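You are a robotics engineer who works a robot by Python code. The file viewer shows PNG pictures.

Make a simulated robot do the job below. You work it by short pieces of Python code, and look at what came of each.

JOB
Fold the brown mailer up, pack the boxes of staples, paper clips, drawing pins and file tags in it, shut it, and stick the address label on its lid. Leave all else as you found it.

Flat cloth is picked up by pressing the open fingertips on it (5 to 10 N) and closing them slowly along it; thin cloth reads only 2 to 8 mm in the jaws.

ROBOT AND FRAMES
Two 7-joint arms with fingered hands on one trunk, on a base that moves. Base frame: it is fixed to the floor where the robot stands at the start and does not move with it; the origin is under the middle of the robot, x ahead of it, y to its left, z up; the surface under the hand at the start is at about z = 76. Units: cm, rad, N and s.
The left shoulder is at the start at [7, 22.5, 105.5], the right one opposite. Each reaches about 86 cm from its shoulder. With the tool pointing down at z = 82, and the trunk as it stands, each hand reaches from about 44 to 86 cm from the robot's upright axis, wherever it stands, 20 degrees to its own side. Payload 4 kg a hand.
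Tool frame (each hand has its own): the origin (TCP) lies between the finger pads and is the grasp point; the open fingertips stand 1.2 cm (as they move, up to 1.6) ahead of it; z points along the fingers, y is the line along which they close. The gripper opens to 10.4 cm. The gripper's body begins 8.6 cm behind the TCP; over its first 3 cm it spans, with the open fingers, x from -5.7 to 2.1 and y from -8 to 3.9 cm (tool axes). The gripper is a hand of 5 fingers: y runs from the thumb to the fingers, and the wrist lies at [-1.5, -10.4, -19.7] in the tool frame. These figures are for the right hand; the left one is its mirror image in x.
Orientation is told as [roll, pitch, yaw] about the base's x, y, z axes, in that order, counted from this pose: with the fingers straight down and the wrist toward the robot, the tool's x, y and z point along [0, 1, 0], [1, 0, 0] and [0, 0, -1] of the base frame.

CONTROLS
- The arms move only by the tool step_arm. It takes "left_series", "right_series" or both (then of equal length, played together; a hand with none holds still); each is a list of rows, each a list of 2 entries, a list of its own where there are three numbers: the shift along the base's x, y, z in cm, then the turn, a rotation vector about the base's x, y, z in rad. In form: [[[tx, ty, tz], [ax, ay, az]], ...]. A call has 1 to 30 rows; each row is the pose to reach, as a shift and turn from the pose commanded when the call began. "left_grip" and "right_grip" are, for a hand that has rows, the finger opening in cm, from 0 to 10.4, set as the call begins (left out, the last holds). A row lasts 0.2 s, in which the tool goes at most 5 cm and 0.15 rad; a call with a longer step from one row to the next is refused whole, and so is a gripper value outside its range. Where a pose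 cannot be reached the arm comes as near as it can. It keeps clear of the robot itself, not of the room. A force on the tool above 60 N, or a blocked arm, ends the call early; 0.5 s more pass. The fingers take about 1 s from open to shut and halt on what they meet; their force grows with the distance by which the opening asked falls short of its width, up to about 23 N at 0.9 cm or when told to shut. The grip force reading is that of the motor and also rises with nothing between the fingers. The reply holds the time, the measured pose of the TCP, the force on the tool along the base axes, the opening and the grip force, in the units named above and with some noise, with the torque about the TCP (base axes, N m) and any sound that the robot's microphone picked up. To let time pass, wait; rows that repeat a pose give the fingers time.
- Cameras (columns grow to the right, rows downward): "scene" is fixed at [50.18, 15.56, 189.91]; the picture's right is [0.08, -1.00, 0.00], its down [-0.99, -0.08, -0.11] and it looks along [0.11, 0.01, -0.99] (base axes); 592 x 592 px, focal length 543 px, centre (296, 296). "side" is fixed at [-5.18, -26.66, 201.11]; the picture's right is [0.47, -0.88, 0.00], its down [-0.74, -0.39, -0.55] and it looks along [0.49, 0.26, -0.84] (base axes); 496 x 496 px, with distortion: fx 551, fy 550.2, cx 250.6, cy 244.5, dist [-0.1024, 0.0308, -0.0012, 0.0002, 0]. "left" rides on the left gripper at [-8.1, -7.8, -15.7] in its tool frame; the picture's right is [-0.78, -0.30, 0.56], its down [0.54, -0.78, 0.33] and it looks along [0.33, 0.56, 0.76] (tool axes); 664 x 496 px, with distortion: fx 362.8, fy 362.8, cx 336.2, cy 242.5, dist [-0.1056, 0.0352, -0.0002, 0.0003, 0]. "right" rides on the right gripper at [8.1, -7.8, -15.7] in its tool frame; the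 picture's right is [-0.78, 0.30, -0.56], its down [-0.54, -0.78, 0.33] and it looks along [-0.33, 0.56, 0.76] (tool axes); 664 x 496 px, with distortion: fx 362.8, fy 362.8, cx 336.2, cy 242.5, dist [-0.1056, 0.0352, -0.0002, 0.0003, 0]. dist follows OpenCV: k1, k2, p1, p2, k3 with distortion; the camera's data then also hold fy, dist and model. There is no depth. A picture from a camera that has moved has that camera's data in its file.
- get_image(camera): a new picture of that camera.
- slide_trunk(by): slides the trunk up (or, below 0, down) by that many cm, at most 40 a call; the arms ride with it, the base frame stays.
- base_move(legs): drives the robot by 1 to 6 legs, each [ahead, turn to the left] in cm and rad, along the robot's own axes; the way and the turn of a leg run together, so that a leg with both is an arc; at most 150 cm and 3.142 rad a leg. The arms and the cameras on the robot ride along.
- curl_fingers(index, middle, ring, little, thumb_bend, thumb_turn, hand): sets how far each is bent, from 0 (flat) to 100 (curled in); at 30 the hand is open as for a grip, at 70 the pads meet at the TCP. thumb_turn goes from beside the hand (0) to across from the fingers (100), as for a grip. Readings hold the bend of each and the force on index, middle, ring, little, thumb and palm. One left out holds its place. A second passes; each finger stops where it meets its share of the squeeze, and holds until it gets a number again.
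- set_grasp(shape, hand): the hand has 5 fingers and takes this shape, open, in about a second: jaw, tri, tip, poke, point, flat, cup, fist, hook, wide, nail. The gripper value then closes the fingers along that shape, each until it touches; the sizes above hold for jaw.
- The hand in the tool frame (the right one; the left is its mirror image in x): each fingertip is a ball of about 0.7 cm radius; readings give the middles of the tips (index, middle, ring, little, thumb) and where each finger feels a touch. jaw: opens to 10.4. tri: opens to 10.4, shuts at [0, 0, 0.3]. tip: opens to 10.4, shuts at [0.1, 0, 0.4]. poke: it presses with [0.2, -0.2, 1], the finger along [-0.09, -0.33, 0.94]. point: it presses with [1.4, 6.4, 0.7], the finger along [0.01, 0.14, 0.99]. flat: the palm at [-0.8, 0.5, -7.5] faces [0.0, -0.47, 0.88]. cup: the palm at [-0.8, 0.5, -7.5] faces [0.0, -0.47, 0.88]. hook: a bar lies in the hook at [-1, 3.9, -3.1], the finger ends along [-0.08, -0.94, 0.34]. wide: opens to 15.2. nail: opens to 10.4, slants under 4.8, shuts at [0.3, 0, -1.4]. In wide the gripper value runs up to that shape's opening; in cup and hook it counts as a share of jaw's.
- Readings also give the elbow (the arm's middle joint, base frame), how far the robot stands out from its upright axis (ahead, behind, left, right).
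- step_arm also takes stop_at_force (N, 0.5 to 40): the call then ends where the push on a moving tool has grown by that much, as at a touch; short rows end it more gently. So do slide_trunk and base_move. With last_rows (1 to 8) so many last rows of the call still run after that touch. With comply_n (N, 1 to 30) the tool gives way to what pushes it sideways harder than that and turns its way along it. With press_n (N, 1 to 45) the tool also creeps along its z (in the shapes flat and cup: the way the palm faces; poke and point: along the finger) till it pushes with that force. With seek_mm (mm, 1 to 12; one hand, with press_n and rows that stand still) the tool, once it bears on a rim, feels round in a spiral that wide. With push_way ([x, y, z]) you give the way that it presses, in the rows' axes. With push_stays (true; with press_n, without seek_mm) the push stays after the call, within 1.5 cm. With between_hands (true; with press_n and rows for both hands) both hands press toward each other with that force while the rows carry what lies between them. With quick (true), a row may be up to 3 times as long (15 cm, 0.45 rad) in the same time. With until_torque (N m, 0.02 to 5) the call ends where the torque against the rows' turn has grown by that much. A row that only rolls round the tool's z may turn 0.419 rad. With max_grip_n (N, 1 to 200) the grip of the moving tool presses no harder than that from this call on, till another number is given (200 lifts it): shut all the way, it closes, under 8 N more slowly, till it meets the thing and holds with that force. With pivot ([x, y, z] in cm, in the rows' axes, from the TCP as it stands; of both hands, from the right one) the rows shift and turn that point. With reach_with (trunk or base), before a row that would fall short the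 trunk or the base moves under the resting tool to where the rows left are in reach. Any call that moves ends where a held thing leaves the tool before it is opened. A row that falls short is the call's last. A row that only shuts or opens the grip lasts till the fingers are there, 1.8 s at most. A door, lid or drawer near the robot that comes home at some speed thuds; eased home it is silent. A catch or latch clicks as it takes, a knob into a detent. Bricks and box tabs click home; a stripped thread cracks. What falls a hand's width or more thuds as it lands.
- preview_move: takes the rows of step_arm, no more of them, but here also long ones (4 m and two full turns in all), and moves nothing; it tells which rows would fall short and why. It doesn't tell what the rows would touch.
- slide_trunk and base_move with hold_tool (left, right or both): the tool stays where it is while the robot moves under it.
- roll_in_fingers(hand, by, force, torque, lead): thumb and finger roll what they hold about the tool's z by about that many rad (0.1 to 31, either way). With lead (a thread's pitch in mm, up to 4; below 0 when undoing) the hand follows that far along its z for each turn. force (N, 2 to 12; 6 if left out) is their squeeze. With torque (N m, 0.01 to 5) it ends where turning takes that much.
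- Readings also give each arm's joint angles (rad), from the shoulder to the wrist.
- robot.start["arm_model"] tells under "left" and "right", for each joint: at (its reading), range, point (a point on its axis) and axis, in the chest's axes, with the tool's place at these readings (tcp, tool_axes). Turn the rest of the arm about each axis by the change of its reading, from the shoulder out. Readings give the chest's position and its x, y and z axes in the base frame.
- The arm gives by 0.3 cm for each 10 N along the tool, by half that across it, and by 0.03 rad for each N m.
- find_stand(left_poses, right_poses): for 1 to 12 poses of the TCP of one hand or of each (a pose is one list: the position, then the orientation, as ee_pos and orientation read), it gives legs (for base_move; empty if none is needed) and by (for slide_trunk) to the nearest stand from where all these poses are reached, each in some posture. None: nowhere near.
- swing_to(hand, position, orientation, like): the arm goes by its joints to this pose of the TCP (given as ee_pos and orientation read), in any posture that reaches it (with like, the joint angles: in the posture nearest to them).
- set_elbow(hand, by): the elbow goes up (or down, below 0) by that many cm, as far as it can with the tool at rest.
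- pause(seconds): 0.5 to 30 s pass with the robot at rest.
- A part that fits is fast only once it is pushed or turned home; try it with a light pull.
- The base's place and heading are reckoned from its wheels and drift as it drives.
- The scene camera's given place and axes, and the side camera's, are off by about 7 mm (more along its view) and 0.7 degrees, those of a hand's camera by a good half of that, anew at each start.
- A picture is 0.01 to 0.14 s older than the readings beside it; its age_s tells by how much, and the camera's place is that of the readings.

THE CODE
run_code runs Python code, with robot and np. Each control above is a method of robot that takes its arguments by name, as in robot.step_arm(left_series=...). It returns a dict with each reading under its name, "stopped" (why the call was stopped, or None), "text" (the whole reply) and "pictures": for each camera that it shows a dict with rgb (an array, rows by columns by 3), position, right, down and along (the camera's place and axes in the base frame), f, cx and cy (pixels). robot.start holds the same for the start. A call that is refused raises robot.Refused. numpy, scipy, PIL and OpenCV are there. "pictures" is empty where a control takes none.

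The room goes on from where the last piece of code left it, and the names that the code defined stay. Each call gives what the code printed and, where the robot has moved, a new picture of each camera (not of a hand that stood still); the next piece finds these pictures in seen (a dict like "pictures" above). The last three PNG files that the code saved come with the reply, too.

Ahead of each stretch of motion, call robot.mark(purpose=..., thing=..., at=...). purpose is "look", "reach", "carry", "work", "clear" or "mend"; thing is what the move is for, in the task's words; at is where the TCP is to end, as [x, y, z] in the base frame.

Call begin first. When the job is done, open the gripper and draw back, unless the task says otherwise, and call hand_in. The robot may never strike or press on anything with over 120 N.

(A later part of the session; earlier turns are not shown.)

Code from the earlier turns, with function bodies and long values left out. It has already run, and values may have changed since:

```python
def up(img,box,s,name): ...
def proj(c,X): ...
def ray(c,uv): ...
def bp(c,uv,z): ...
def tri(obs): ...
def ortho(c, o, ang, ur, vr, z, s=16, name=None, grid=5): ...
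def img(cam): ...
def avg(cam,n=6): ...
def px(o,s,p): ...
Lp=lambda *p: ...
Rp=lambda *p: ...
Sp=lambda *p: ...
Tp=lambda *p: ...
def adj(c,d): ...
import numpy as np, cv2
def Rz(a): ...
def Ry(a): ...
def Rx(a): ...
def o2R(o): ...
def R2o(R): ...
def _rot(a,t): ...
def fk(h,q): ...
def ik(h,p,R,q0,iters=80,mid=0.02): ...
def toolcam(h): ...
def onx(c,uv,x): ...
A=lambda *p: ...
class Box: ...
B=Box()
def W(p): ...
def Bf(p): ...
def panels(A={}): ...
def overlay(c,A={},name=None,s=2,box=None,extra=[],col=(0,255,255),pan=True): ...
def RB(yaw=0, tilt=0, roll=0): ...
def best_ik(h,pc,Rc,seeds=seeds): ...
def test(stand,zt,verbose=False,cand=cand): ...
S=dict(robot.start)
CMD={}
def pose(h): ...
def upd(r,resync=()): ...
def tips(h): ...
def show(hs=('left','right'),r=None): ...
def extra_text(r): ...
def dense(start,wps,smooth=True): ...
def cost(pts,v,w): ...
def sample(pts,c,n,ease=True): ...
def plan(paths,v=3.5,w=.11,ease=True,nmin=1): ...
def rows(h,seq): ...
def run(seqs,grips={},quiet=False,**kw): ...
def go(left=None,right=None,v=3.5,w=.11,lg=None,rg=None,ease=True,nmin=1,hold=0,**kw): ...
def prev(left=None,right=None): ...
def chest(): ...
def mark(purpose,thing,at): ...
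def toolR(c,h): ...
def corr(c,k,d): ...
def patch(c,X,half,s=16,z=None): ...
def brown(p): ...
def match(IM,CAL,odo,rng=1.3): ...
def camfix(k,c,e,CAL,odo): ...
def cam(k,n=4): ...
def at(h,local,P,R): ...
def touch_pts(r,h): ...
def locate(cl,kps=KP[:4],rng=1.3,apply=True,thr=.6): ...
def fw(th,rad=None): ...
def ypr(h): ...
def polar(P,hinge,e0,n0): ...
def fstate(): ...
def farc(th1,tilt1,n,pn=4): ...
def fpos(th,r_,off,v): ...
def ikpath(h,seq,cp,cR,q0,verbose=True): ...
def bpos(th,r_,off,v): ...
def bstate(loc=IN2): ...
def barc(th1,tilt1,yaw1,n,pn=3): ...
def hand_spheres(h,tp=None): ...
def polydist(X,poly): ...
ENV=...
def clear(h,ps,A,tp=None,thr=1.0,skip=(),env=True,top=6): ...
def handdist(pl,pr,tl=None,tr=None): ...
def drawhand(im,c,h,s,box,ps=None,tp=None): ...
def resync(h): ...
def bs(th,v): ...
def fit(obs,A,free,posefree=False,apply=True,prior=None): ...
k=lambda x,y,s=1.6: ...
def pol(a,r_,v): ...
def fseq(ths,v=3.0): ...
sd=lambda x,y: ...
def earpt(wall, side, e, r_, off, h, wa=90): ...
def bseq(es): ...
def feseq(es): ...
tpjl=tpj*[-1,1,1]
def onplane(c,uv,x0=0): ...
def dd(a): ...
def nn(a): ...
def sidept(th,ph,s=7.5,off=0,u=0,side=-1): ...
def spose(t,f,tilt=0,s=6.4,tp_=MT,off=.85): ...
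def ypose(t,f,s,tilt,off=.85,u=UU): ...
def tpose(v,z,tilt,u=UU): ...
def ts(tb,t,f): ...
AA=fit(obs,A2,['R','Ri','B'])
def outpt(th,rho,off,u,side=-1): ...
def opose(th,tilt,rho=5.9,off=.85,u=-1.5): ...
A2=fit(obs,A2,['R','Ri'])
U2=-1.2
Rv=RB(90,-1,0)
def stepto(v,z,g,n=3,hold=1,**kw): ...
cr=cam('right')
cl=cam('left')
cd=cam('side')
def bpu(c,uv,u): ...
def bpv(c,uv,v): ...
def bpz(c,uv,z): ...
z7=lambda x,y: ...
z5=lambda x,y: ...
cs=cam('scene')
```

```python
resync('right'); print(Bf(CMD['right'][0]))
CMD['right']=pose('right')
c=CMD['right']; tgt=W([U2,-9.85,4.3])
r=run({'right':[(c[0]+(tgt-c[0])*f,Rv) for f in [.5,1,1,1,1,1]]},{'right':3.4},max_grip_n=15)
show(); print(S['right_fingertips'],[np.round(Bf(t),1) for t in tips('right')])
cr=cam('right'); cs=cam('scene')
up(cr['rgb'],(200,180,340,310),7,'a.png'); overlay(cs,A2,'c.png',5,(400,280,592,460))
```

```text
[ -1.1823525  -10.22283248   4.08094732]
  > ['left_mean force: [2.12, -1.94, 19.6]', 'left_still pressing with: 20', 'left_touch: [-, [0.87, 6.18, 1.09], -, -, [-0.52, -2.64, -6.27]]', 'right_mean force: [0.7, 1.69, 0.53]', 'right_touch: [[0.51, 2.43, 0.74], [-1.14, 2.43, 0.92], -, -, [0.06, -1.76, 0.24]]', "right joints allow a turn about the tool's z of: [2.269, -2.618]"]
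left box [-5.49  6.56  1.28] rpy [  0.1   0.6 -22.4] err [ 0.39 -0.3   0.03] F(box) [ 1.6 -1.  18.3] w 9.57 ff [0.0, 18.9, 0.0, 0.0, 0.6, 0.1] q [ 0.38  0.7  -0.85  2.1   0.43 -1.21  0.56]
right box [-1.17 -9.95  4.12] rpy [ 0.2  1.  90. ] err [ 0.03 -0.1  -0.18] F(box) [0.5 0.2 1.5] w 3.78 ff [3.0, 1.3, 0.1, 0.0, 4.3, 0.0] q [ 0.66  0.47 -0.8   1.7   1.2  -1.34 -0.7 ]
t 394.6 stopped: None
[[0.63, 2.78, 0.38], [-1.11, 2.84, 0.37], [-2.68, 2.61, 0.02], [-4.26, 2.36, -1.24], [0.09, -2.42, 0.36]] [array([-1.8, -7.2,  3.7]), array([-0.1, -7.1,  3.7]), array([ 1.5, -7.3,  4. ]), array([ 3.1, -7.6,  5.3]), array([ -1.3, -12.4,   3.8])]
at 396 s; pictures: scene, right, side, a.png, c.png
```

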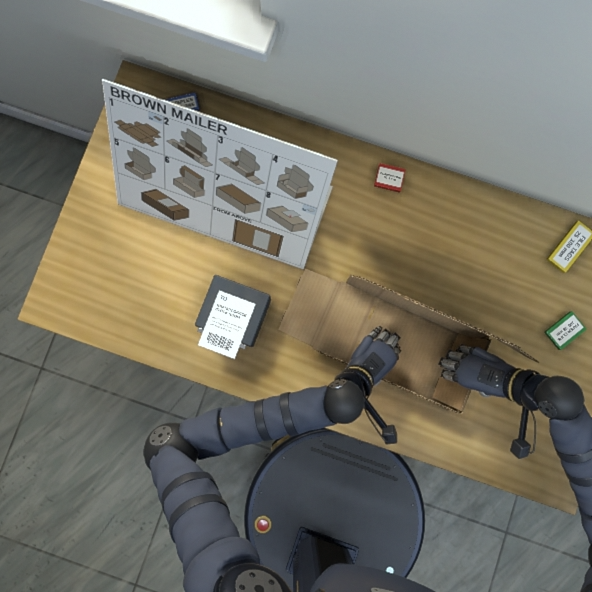

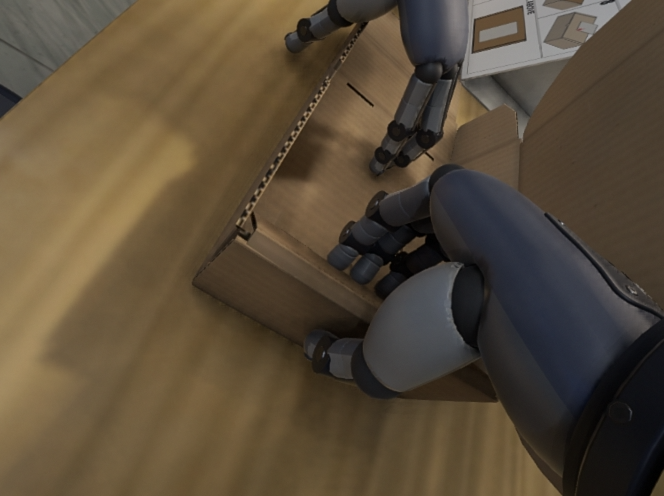

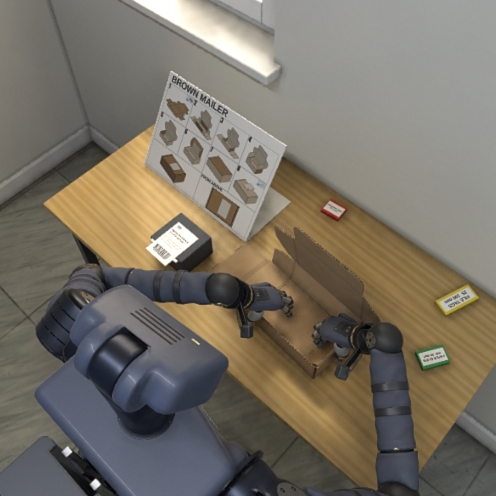

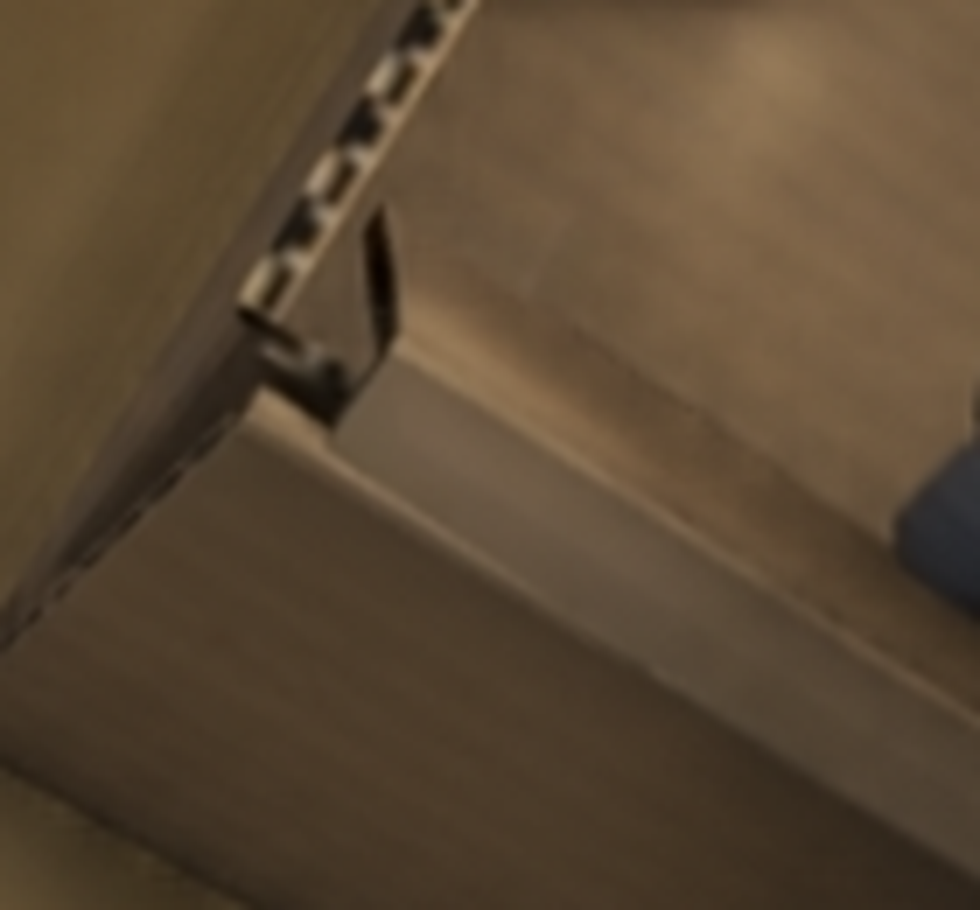

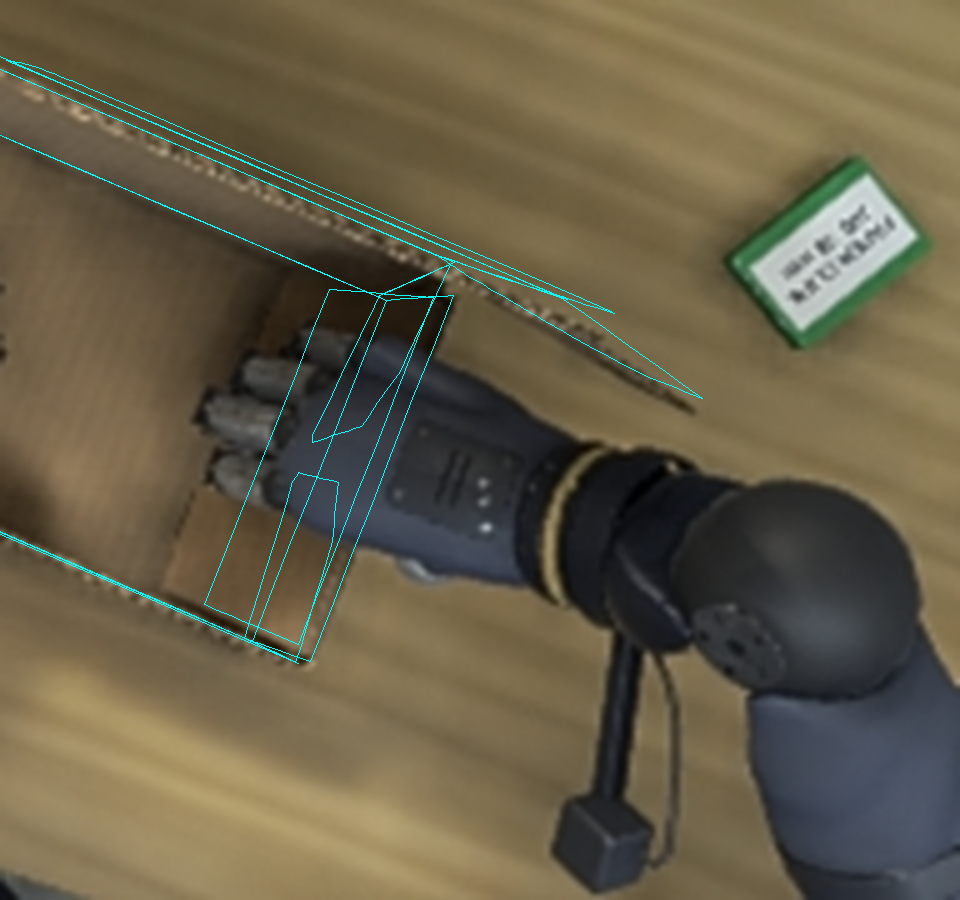

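```python
for v,z,g in [(-10.2,4.05,2.8),(-10.45,3.85,2.3)]:
    r=stepto(v,z,g,hold=3); show(); print(S['right_fingertips'],[np.round(Bf(t),1) for t in tips('right')])
    if r['stopped'] or np.linalg.norm(S['right_ft_force'])>10: break
cr=cam('right'); cs=cam('scene')
up(cr['rgb'],(200,150,340,280),7,'a.png'); overlay(cs,A2,'c.png',5,(400,280,592,460))
```

```text
> ['left_mean force: [2.83, -1.56, 19.27]', 'left_still pressing with: 20', 'left_touch: [-, [0.97, 6.25, 1.13], -, -, [-0.65, -2.25, -6.34]]', 'right_mean force: [0.92, 0.96, 3.04]', 'right_touch: [[0.63, 1.94, 0.63], [-1.18, 2.18, 0.95], [-2.79, 1.82, 0.32], -, [-0.05, -1.44, 0.24]]', "right joints allow a turn about the tool's z of: [2.269, -2.618]"]
left box [-5.51  6.59  1.26] rpy [  0.1   0.6 -22.4] err [ 0.37 -0.28  0.01] F(box) [ 3.  -0.4 19.4] w 9.74 ff [0.1, 18.5, 0.0, 0.1, 0.8, 0.0] q [ 0.38  0.7  -0.85  2.1   0.43 -1.22  0.56]
right box [ -1.27 -10.29   4.07] rpy [ 0.2  1.4 90.1] err [-0.07 -0.09  0.02] F(box) [0.5 1.3 3.7] w 3.18 ff [4.6, 3.4, 1.0, 0.0, 8.8, 0.1] q [ 0.66  0.47 -0.81  1.7   1.2  -1.35 -0.7 ]
t 397.3 stopped: None
[[0.57, 2.38, 0.41], [-1.03, 2.51, 0.33], [-2.81, 2.29, 0.01], [-4.27, 2.12, -1.24], [-0.05, -2.01, 0.17]] [array([-1.8, -7.9,  3.6]), array([-0.2, -7.8,  3.7]), array([ 1.5, -8. ,  4. ]), array([ 3. , -8.1,  5.2]), array([ -1.2, -12.3,   3.9])]
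  > ['left_mean force: [1.97, -1.79, 19.85]', 'left_still pressing with: 20', 'left_touch: [-, [1.04, 6.25, 1.07], -, -, [-0.63, -2.25, -6.28]]', 'right_mean force: [2.61, 2.73, 3.61]', 'right_touch: [[0.62, 2.07, 0.64], [-1.36, 2.17, 0.88], [-2.73, 1.8, 0.26], -, [0.0, -1.43, 0.17]]', "right joints allow a turn about the tool's z of: [2.269, -2.618]"]
left box [-5.48  6.58  1.27] rpy [  0.1   0.6 -22.4] err [ 0.4  -0.28  0.02] F(box) [ 2.1 -0.6 20.6] w 9.92 ff [0.0, 20.5, 0.1, 0.0, 0.6, 0.1] q [ 0.38  0.7  -0.85  2.1   0.43 -1.21  0.56]
right box [ -1.42 -10.36   3.99] rpy [ 0.1  1.3 90.2] err [-0.22  0.09  0.14] F(box) [1.6 3.2 3.3] w 3.13 ff [7.7, 4.3, 1.9, 0.0, 11.6, 0.0] q [ 0.65  0.48 -0.8   1.7   1.2  -1.34 -0.71]
t 398.9 stopped: None
[[0.57, 2.38, 0.41], [-1.03, 2.51, 0.33], [-2.71, 2.17, 0.0], [-4.26, 1.94, -1.26], [-0.02, -1.9, 0.18]] [array([-2. , -8. ,  3.5]), array([-0.4, -7.9,  3.6]), array([ 1.3, -8.2,  3.9]), array([ 2.8, -8.4,  5.2]), array([ -1.4, -12.3,   3.9])]
at 399 s; pictures: scene, right, side, a.png, c.png
```

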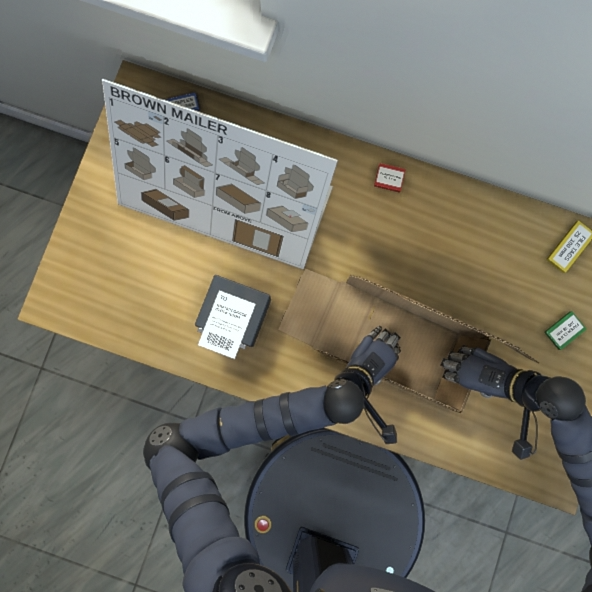

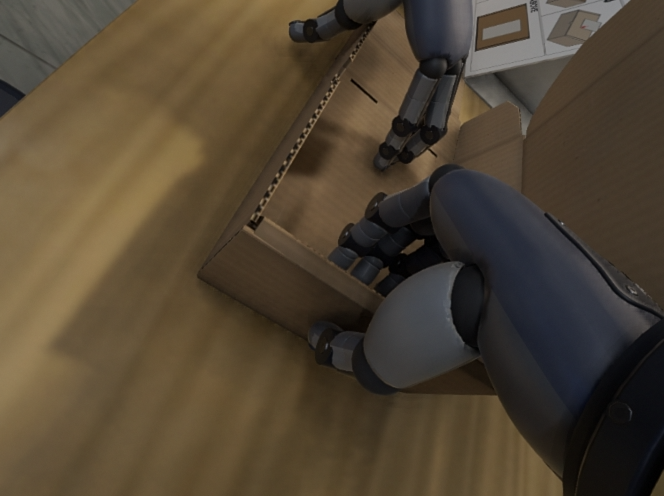

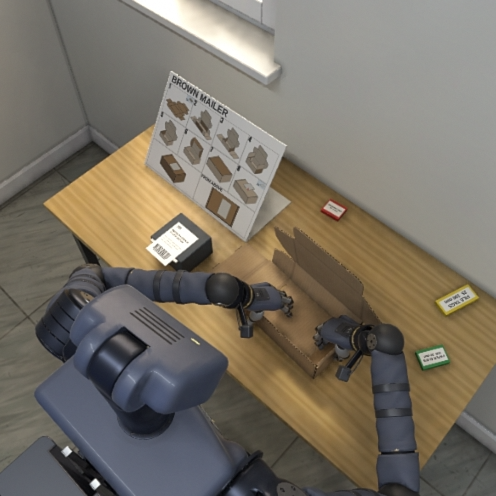

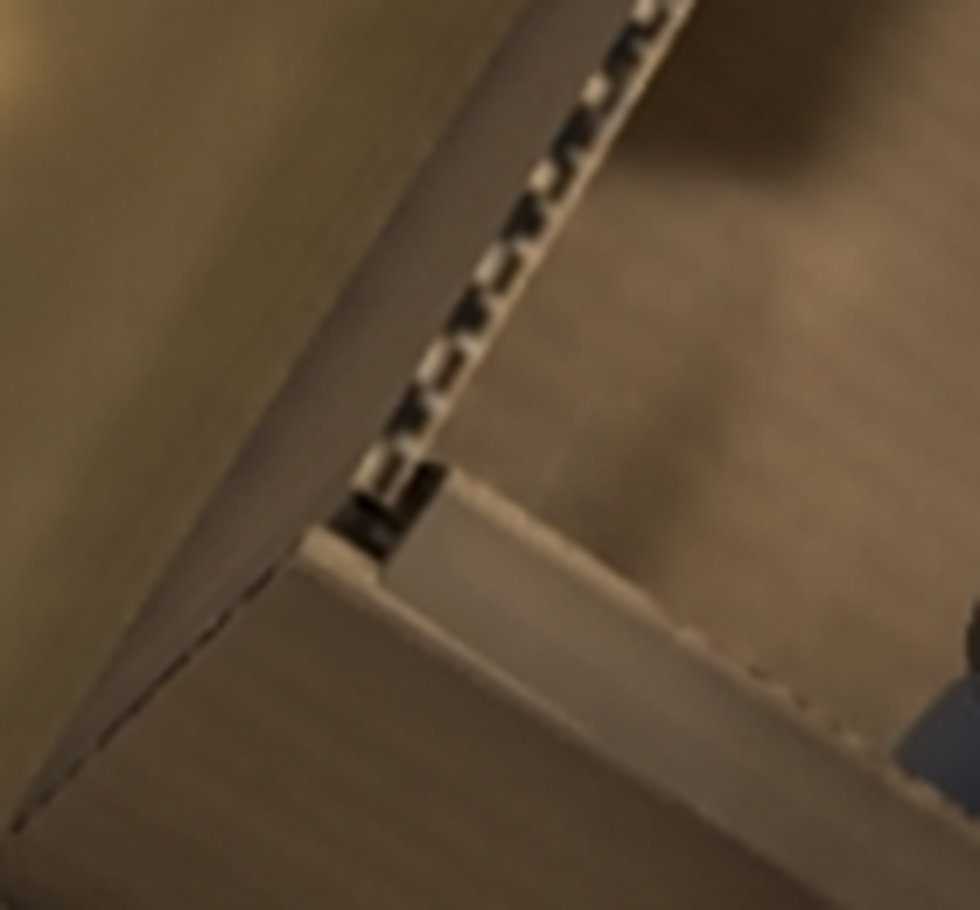

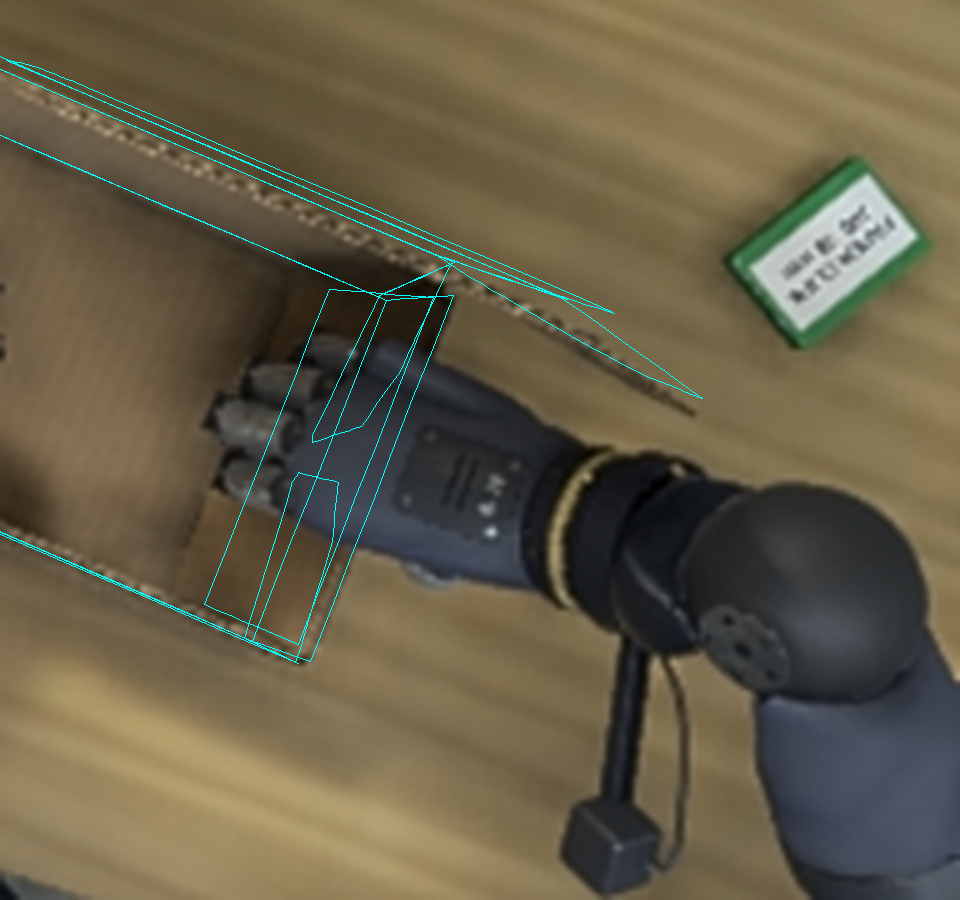

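```python
r=stepto(-9.95,4.25,3.5,hold=1); show()
AA.update(B=83.2,R=91,Ri=140,F=84)
for kk in ENV: print(kk,np.round([Bf(p) for p in ENV[kk]],1).tolist())
tpw=np.array([[-0.8,10.3,-2.6],[1.2,10.6,-2.6],[3.2,10.2,-3.1],[5.0,9.0,-4.3],[0,-9,-1.5]])
Rw=RB(0,0,-24)
stg=(W([-1.2,19.5,9.5]),Rw)
wl=[(W([-6,6.8,5]),RB(-22,-2,0)),(W([-5.8,9,10.5]),RB(-17,-1,-6)),(W([-3.5,16,11.5]),RB(-7,0,-17)),stg]
resync('left')
clear('left',dense(wl[0],wl[1:]),AA,tp=tpjl,thr=1.2)
clear('left',[stg],AA,tp=tpw,thr=1.5)
for v,z in [(18,6),(16.5,4.5),(15.7,3.6)]:
    q=(W([-0.7,v,z]),Rw); print(v,z,np.round([Bf(q[0]+Rw@t) for t in tpw[[0,4]]],1).tolist(),end=' '); clear('left',[q],AA,tp=tpw,thr=1.5)
r=prev(wl+[(W([-0.7,15.7,3.6]),Rw)],None)
```

```text
> ['left_still pressing with: 20', 'left_touch: [-, [0.99, 6.16, 1.17], -, -, [-0.6, -2.56, -6.31]]', 'right_touch: [[0.55, 2.19, 0.67], [-1.09, 2.33, 0.76], -, -, [0.0, -1.64, 0.18]]', "right joints allow a turn about the tool's z of: [2.269, -2.618]"]
left box [-5.3   6.57  1.29] rpy [  0.2   0.6 -22.4] err [ 0.57 -0.29  0.04] F(box) [ 3.5 -0.5 19.7] w 9.59 ff [0.0, 20.1, 0.0, 0.1, 0.4, 0.1] q [ 0.38  0.7  -0.85  2.1   0.43 -1.21  0.56]
right box [ -1.29 -10.25   4.11] rpy [ 0.3  1.4 90. ] err [-0.09 -0.3  -0.14] F(box) [ 1.4 -0.9  0.8] w 3.54 ff [1.1, 0.5, 0.3, 0.1, 1.4, 0.1] q [ 0.66  0.47 -0.81  1.7   1.2  -1.35 -0.7 ]
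t 399.8 stopped: None
board [[7.1, 28.0, -0.3], [4.1, 70.2, -0.3], [19.3, 71.2, 26.3], [22.0, 29.1, 26.7]]
disp [[-12.8, 30.9, 7.0], [-13.6, 42.6, 7.0], [-2.3, 43.4, 7.0], [-1.5, 31.7, 7.0]]
left []
left []
18 6 [[9.6, 18.3, 8.7], [-9.7, 18.6, 7.4]] left [(1.0, 'thumbtip', 'FL', '@0')]
16.5 4.5 [[9.6, 16.8, 7.2], [-9.7, 17.1, 5.9]] left [(-0.4, 'thumbtip', 'FL', '@0'), (0.1, 'thumb', 'FL', '@0'), (0.2, 'indextip', 'BL', '@0'), (0.7, 'middletip', 'BL', '@0'), (1.1, 'index', 'BL', '@0'), (1.4, 'middle', 'BL', '@0')]
15.7 3.6 [[9.6, 16.0, 6.3], [-9.7, 16.3, 5.0]] left [(-0.8, 'thumb', 'FL', '@0'), (-0.8, 'thumbtip', 'FL', '@0'), (-0.5, 'indextip', 'BL', '@0'), (-0.1, 'index', 'BL', '@0'), (-0.1, 'middletip', 'BL', '@0'), (0.2, 'middle', 'BL', '@0'), (0.9, 'ringtip', 'BL', '@0'), (1.4, 'ring', 'BL', '@0')]
preview: every row is in reach
left fingertips at the last pose, as now bent (base frame): [[61.9, 3.0, 78.9], [62.4, 4.4, 78.1], [63.0, 5.9, 77.8], [63.4, 8.1, 78.8], [51.0, 7.3, 79.1]]
at 401 s; pictures: scene, right, left, side
```

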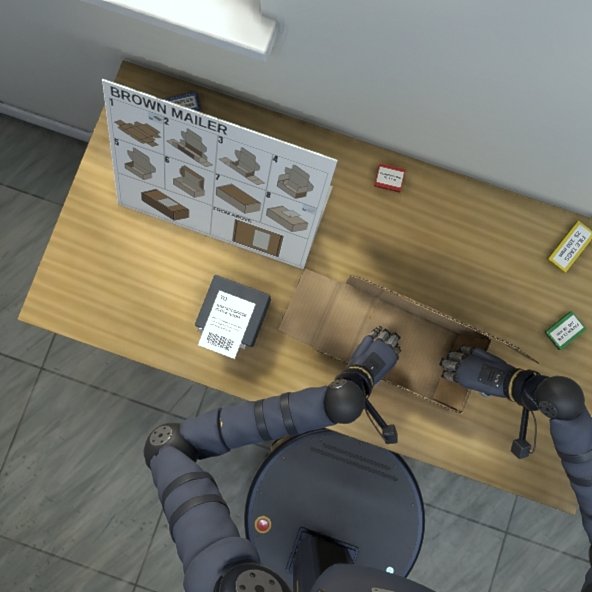

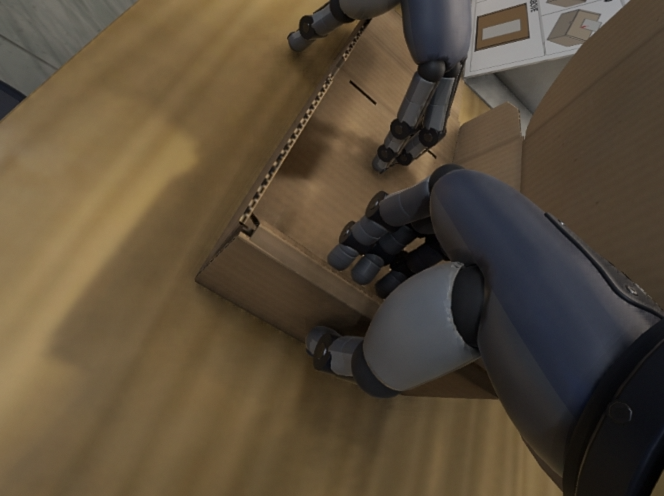

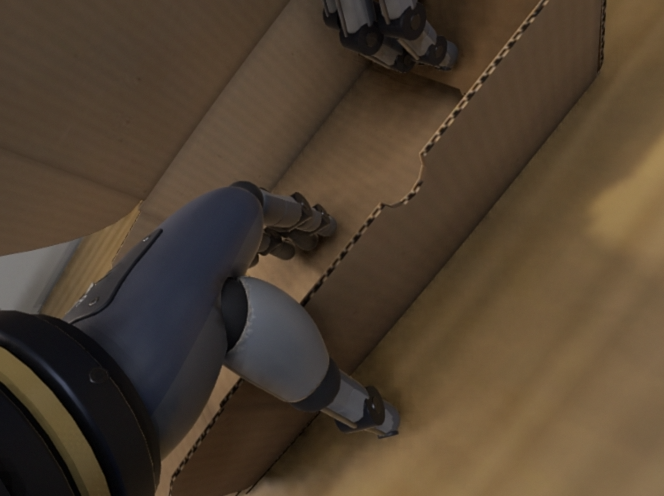

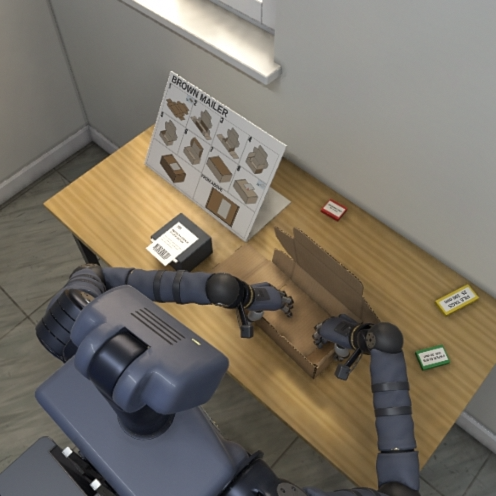

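```python
mark('reach','left ears of the mailer, to draw the walls upright',W([-0.7,16,4]))
resync('left')
go(left=[(CMD['left'][0]+[0,0,1.5],CMD['left'][1])]+wl,v=3)
r=robot.curl_fingers(index=0,middle=0,ring=0,little=0,thumb_bend=0,hand='left'); upd(r)
r=robot.pause(seconds=0.8); upd(r); show(); print(S['left_fingertips'],S['left_bend'])
cs=cam('scene'); cl=cam('left'); cr=cam('right')
overlay(cl,AA,'a.png',1.6); overlay(cs,AA,'b.png',3,(280,250,560,470))
```

```text
> ['right_touch: [[0.71, 2.12, 0.72], [-1.08, 2.15, 0.76], -, -, [-0.01, -1.48, 0.19]]', "left joints allow a turn about the tool's z of: [3.316, -2.443]"]
  !! off target left [-0.7  0.2 -0.9]
left box [-1.91 19.42  8.61] rpy [-24.2   1.1  -0.1] err [-0.02 -0.01 -0.01] F(box) [-0.9 -0.5  0.1] w 15.24 ff [0.0, 0.1, 0.1, 0.1, 0.1, 0.0] q [ 0.21  0.99 -0.35  2.02  1.01 -0.99  0.65]
right box [ -1.15 -10.05   3.99] rpy [ 0.3  1.5 90. ] err [ 0.05 -0.1  -0.26] F(box) [0.9 0.1 0.1] w 3.59 ff [1.6, 0.1, 0.3, 0.0, 1.5, 0.0] q [ 0.66  0.47 -0.81  1.69  1.2  -1.35 -0.7 ]
t 405.6 stopped: None
[[-1.12, 8.88, -1.59], [1.14, 10.62, -2.05], [3.26, 10.0, -2.58], [5.17, 7.12, -3.26], [0.16, -7.83, -0.82]] [5.0, 0.0, 0.0, 7.0, 7.0, 100.0]
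at 406 s; pictures: scene, left, side, a.png, b.png
```

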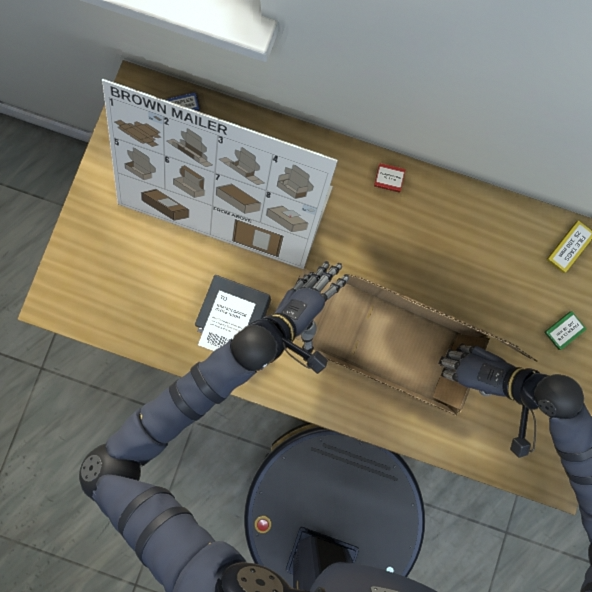

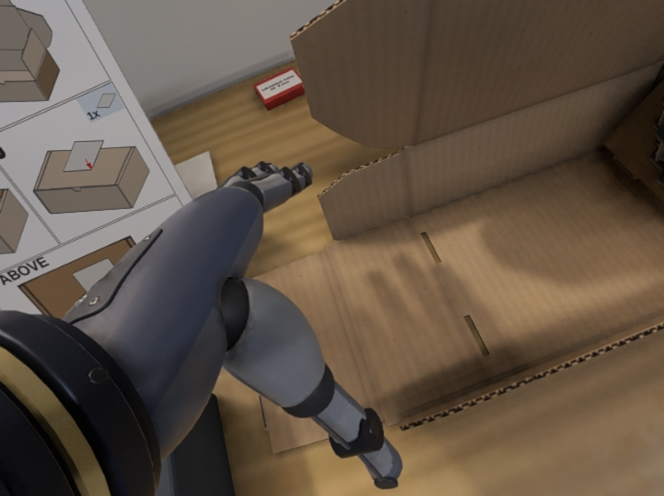

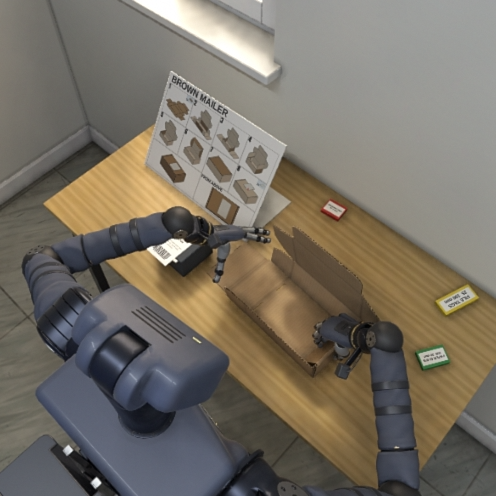

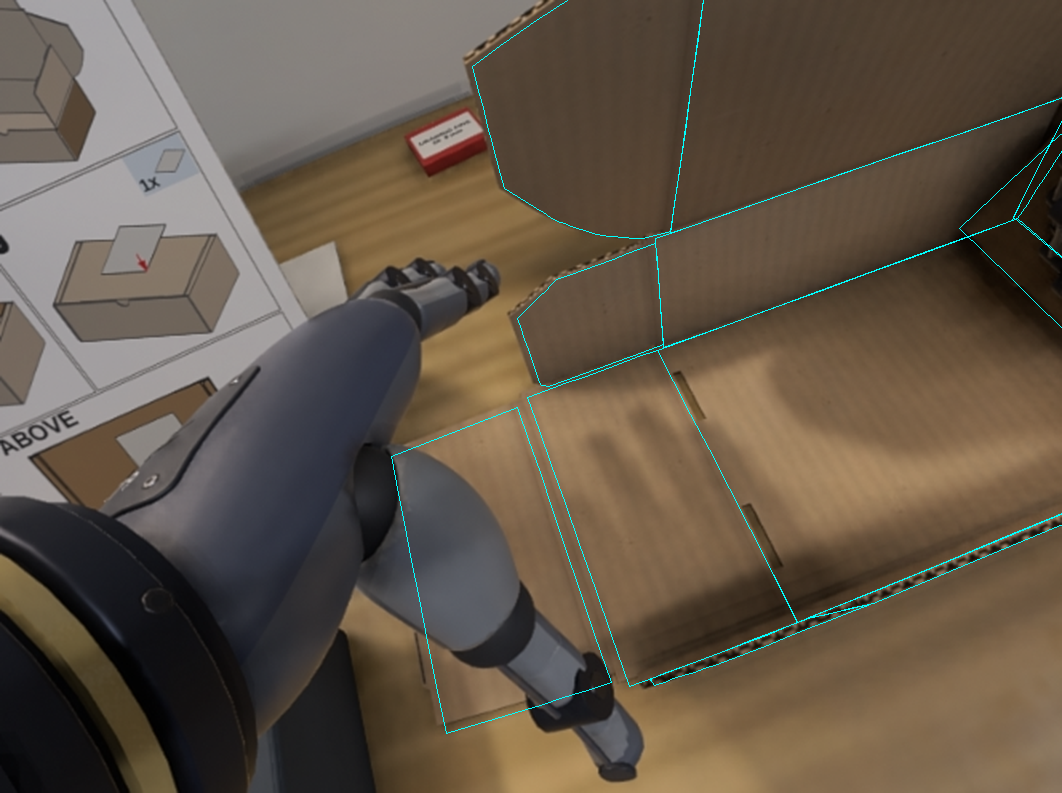

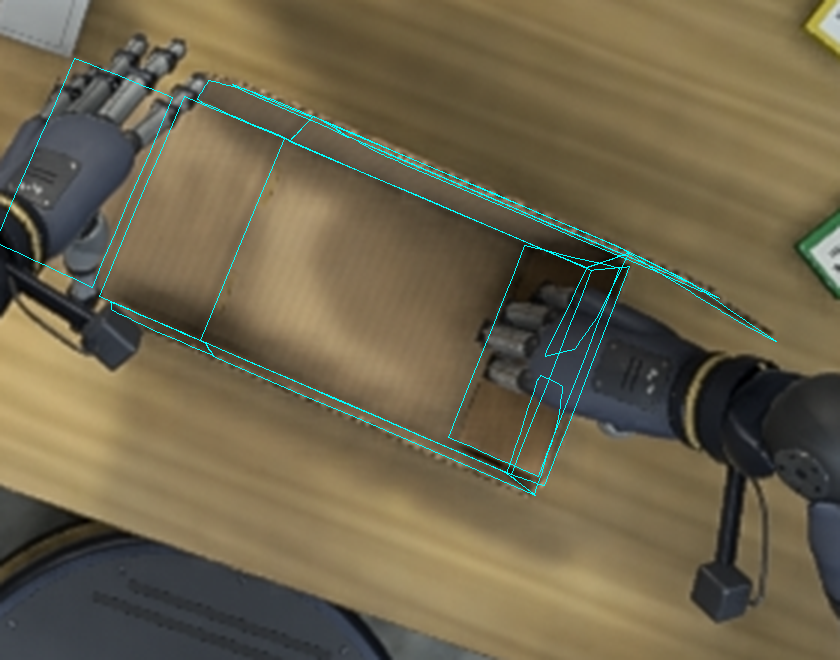

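```python
r=robot.curl_fingers(index=32,ring=32,little=32,hand='left'); upd(r)
r=robot.pause(seconds=0.7); upd(r); print(S['left_fingertips'],S['left_bend'])
tpw=np.array(S['left_fingertips'],float)
cs=cam('scene'); cl=cam('left')
obs=[(cl,k(510,316),'BL',3),(cl,k(536,383),'BL',1),(cl,k(643,683),'FL',3),(cl,k(950,566),'F',(2,3)),(cl,k(466,60),'fL',5),(cl,k(439,722),'Li',3),(cl,k(520,398),'L',2),(cl,k(850,283),'base',(1,2)),(cl,k(755,530),'base',(2,3)),
     (cs,(280+535/3,250+495/3),'F',3),(cs,(280+450/3,250+188/3),'tk',(3,4))]
obs=[o for i,o in enumerate(obs) if i!=8]
AA=fit(obs,AA,['B','F','lid'],posefree=True)
overlay(cl,AA,'a.png',1.6)
mid=(tpw[1]+tpw[4])/2
def wp(v,h,u=0.1): return at('left',mid,W([u,v,h]),Rw)
for v,h in [(18.6,10),(17.3,8),(16.4,6.6),(16,5.8)]:
    q=wp(v,h); print(np.round([Bf(q[0]+Rw@t) for t in tpw[[1,4]]],1).tolist(),end=' '); clear('left',[q],AA,tp=tpw,thr=1.2)
```

```text
[[-0.59, 5.56, 0.3], [1.14, 10.62, -2.05], [2.85, 7.8, -0.57], [4.29, 5.51, -1.86], [0.25, -7.8, -0.67]] [33.0, 0.0, 15.0, 32.0, 0.0, 100.0]
{'B': 83.3, 'F': 83.0, 'lid': 18.9} pose [ 0.2   0.28 -0.35] res(mm) [ 0.7 -0.2  4.1  0.3 -0.  -0.2 -0.4 -0.6  2.5 -0.5  2.2  1.3 -2.2 -3.4
 -2.6 -0.8 -0.2]
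[[9.3, 19.3, 10.4], [-9.1, 17.9, 9.6]] left []
[[9.3, 18.0, 8.4], [-9.1, 16.6, 7.6]] left [(-0.2, 'thumbtip', 'FL', '@0')]
[[9.3, 17.1, 7.0], [-9.1, 15.7, 6.2]] left [(-0.7, 'thumbtip', 'FL', '@0'), (-0.0, 'middletip', 'BL', '@0'), (-0.0, 'thumb', 'FL', '@0'), (1.0, 'ringtip', 'BL', '@0'), (1.2, 'middle', 'BL', '@0')]
[[9.3, 16.7, 6.2], [-9.1, 15.3, 5.4]] left [(-0.8, 'thumbtip', 'FL', '@0'), (-0.6, 'middletip', 'BL', '@0'), (-0.4, 'thumb', 'FL', '@0'), (0.4, 'middle', 'BL', '@0'), (0.9, 'ringtip', 'BL', '@0')]
at 408 s; pictures: scene, left, side, a.png
```

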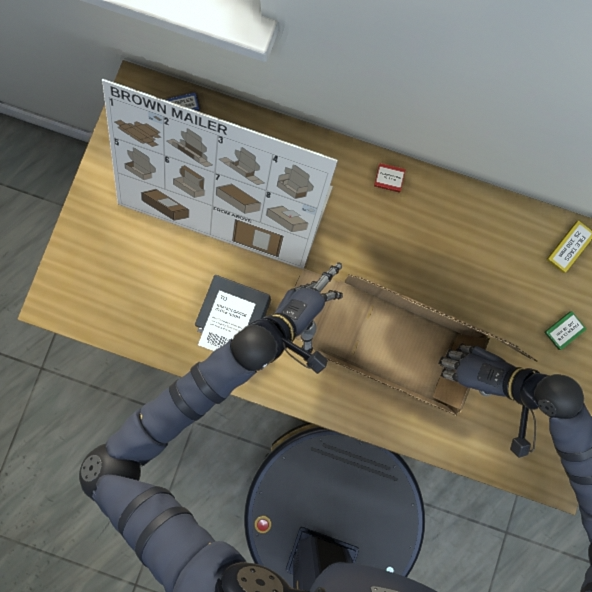

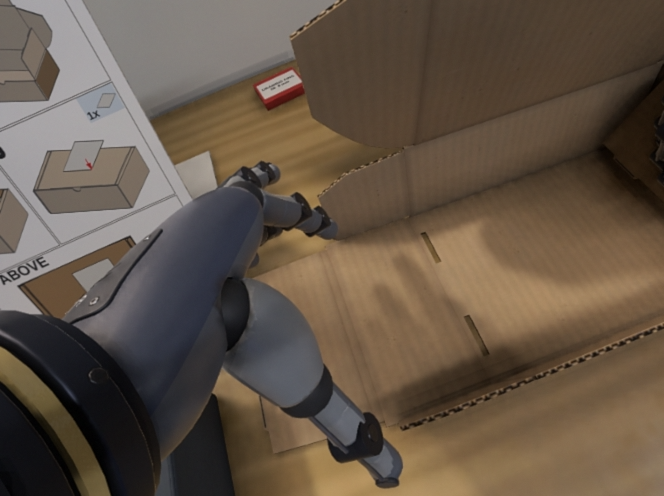

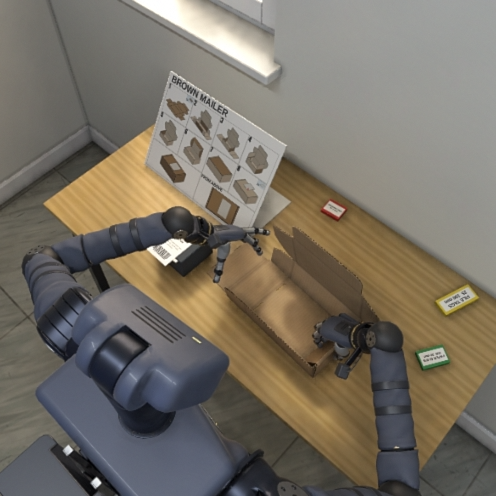

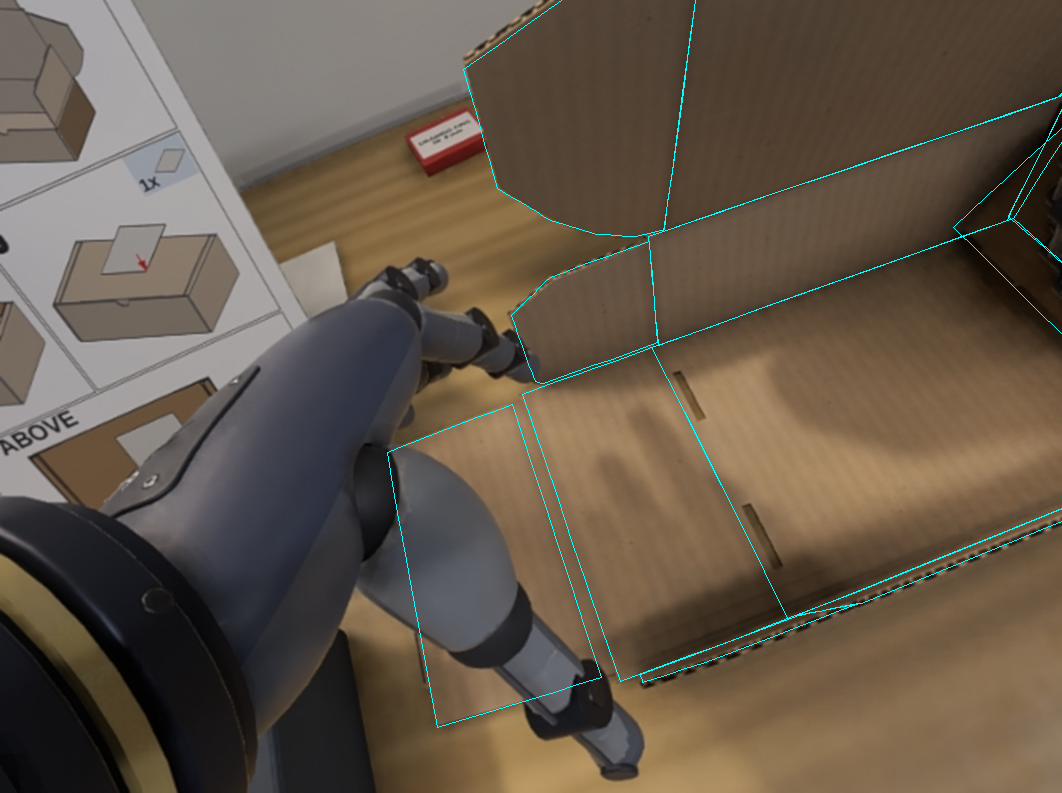

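```python
mark('work','left ears of the mailer, to draw the walls upright',wp(16,5.3)[0])
go(left=[wp(18.6,10,-.4),wp(17.4,8.1,-.4)],v=2)
show(); print([np.round(Bf(t),1) for t in tips('left')])
run({'left':[wp(*q) for q in [(17.2,7.7,-.4),(17,7.3,-.3),(16.85,7.05,0),(16.7,6.8,.25),(16.5,6.4,.3),(16.3,6.0,.25),(16.1,5.6,.2),(16,5.3,.15),(16,5.3,.15)]]})
show(); print([np.round(Bf(t),1) for t in tips('left')])
cs=cam('scene'); cl=cam('left'); A2=dict(AA); A2.update(B=89,F=89)
overlay(cl,A2,'a.png',1.6); overlay(cs,A2,'b.png',3,(280,250,560,470))
```

```text
> ['right_touch: [[0.63, 2.14, 0.68], -, -, -, [-0.11, -1.36, 0.07]]', "left joints allow a turn about the tool's z of: [3.491, -2.269]"]
left box [-1.56 16.54  7.09] rpy [-23.9   0.3   0.2] err [ 0.24  0.34 -0.05] F(box) [ 0.1  0.1 -0.5] w 11.99 ff [0.0, 0.0, 0.0, 0.0, 0.0, 0.0] q [ 0.23  0.9  -0.41  2.02  0.89 -1.    0.7 ]
right box [ -1.27 -10.34   3.97] rpy [ 0.3  1.5 90.4] err [ 0.06 -0.1  -0.28] F(box) [-1.5  0.4  0. ] w 3.65 ff [1.7, 0.1, 0.1, 0.0, 1.4, 0.0] q [ 0.66  0.47 -0.81  1.69  1.2  -1.35 -0.7 ]
t 408.7 stopped: None
[array([ 4. , 15.8,  6.9]), array([ 9.1, 18.5,  8.4]), array([ 6.2, 19.4,  6.4]), array([ 3.9, 21.2,  7. ]), array([-9.4, 17. ,  7.6])]
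  > ['left_touch: [-, [1.03, 9.44, -2.3], -, -, [0.3, -5.37, -2.47]]', 'right_touch: [[0.58, 2.07, 0.66], [-1.05, 2.06, 0.65], -, -, [-0.04, -1.37, 0.12]]', "left joints allow a turn about the tool's z of: [3.491, -2.269]"]
left box [-1.17 15.36  4.7 ] rpy [-23.9   0.2   0.3] err [0.08 0.55 0.36] F(box) [-0.1  0.3  2.5] w 11.47 ff [0.0, 1.8, 0.0, 0.1, 1.2, 0.0] q [ 0.22  0.85 -0.45  1.98  0.83 -0.97  0.69]
right box [ -1.31 -10.36   3.99] rpy [ 0.3  1.5 90.4] err [ 0.03 -0.13 -0.26] F(box) [0.6 0.4 2.2] w 3.36 ff [0.5, 1.3, 0.0, 0.0, 1.7, 0.1] q [ 0.66  0.47 -0.81  1.69  1.2  -1.35 -0.7 ]
t 410.9 stopped: None
[array([ 4.4, 14.6,  4.6]), array([ 9.4, 17.2,  6. ]), array([ 6.6, 18.2,  4. ]), array([ 4.3, 20.1,  4.6]), array([-8.5, 16.1,  4.9])]
at 412 s; pictures: scene, left, side, a.png, b.png
```

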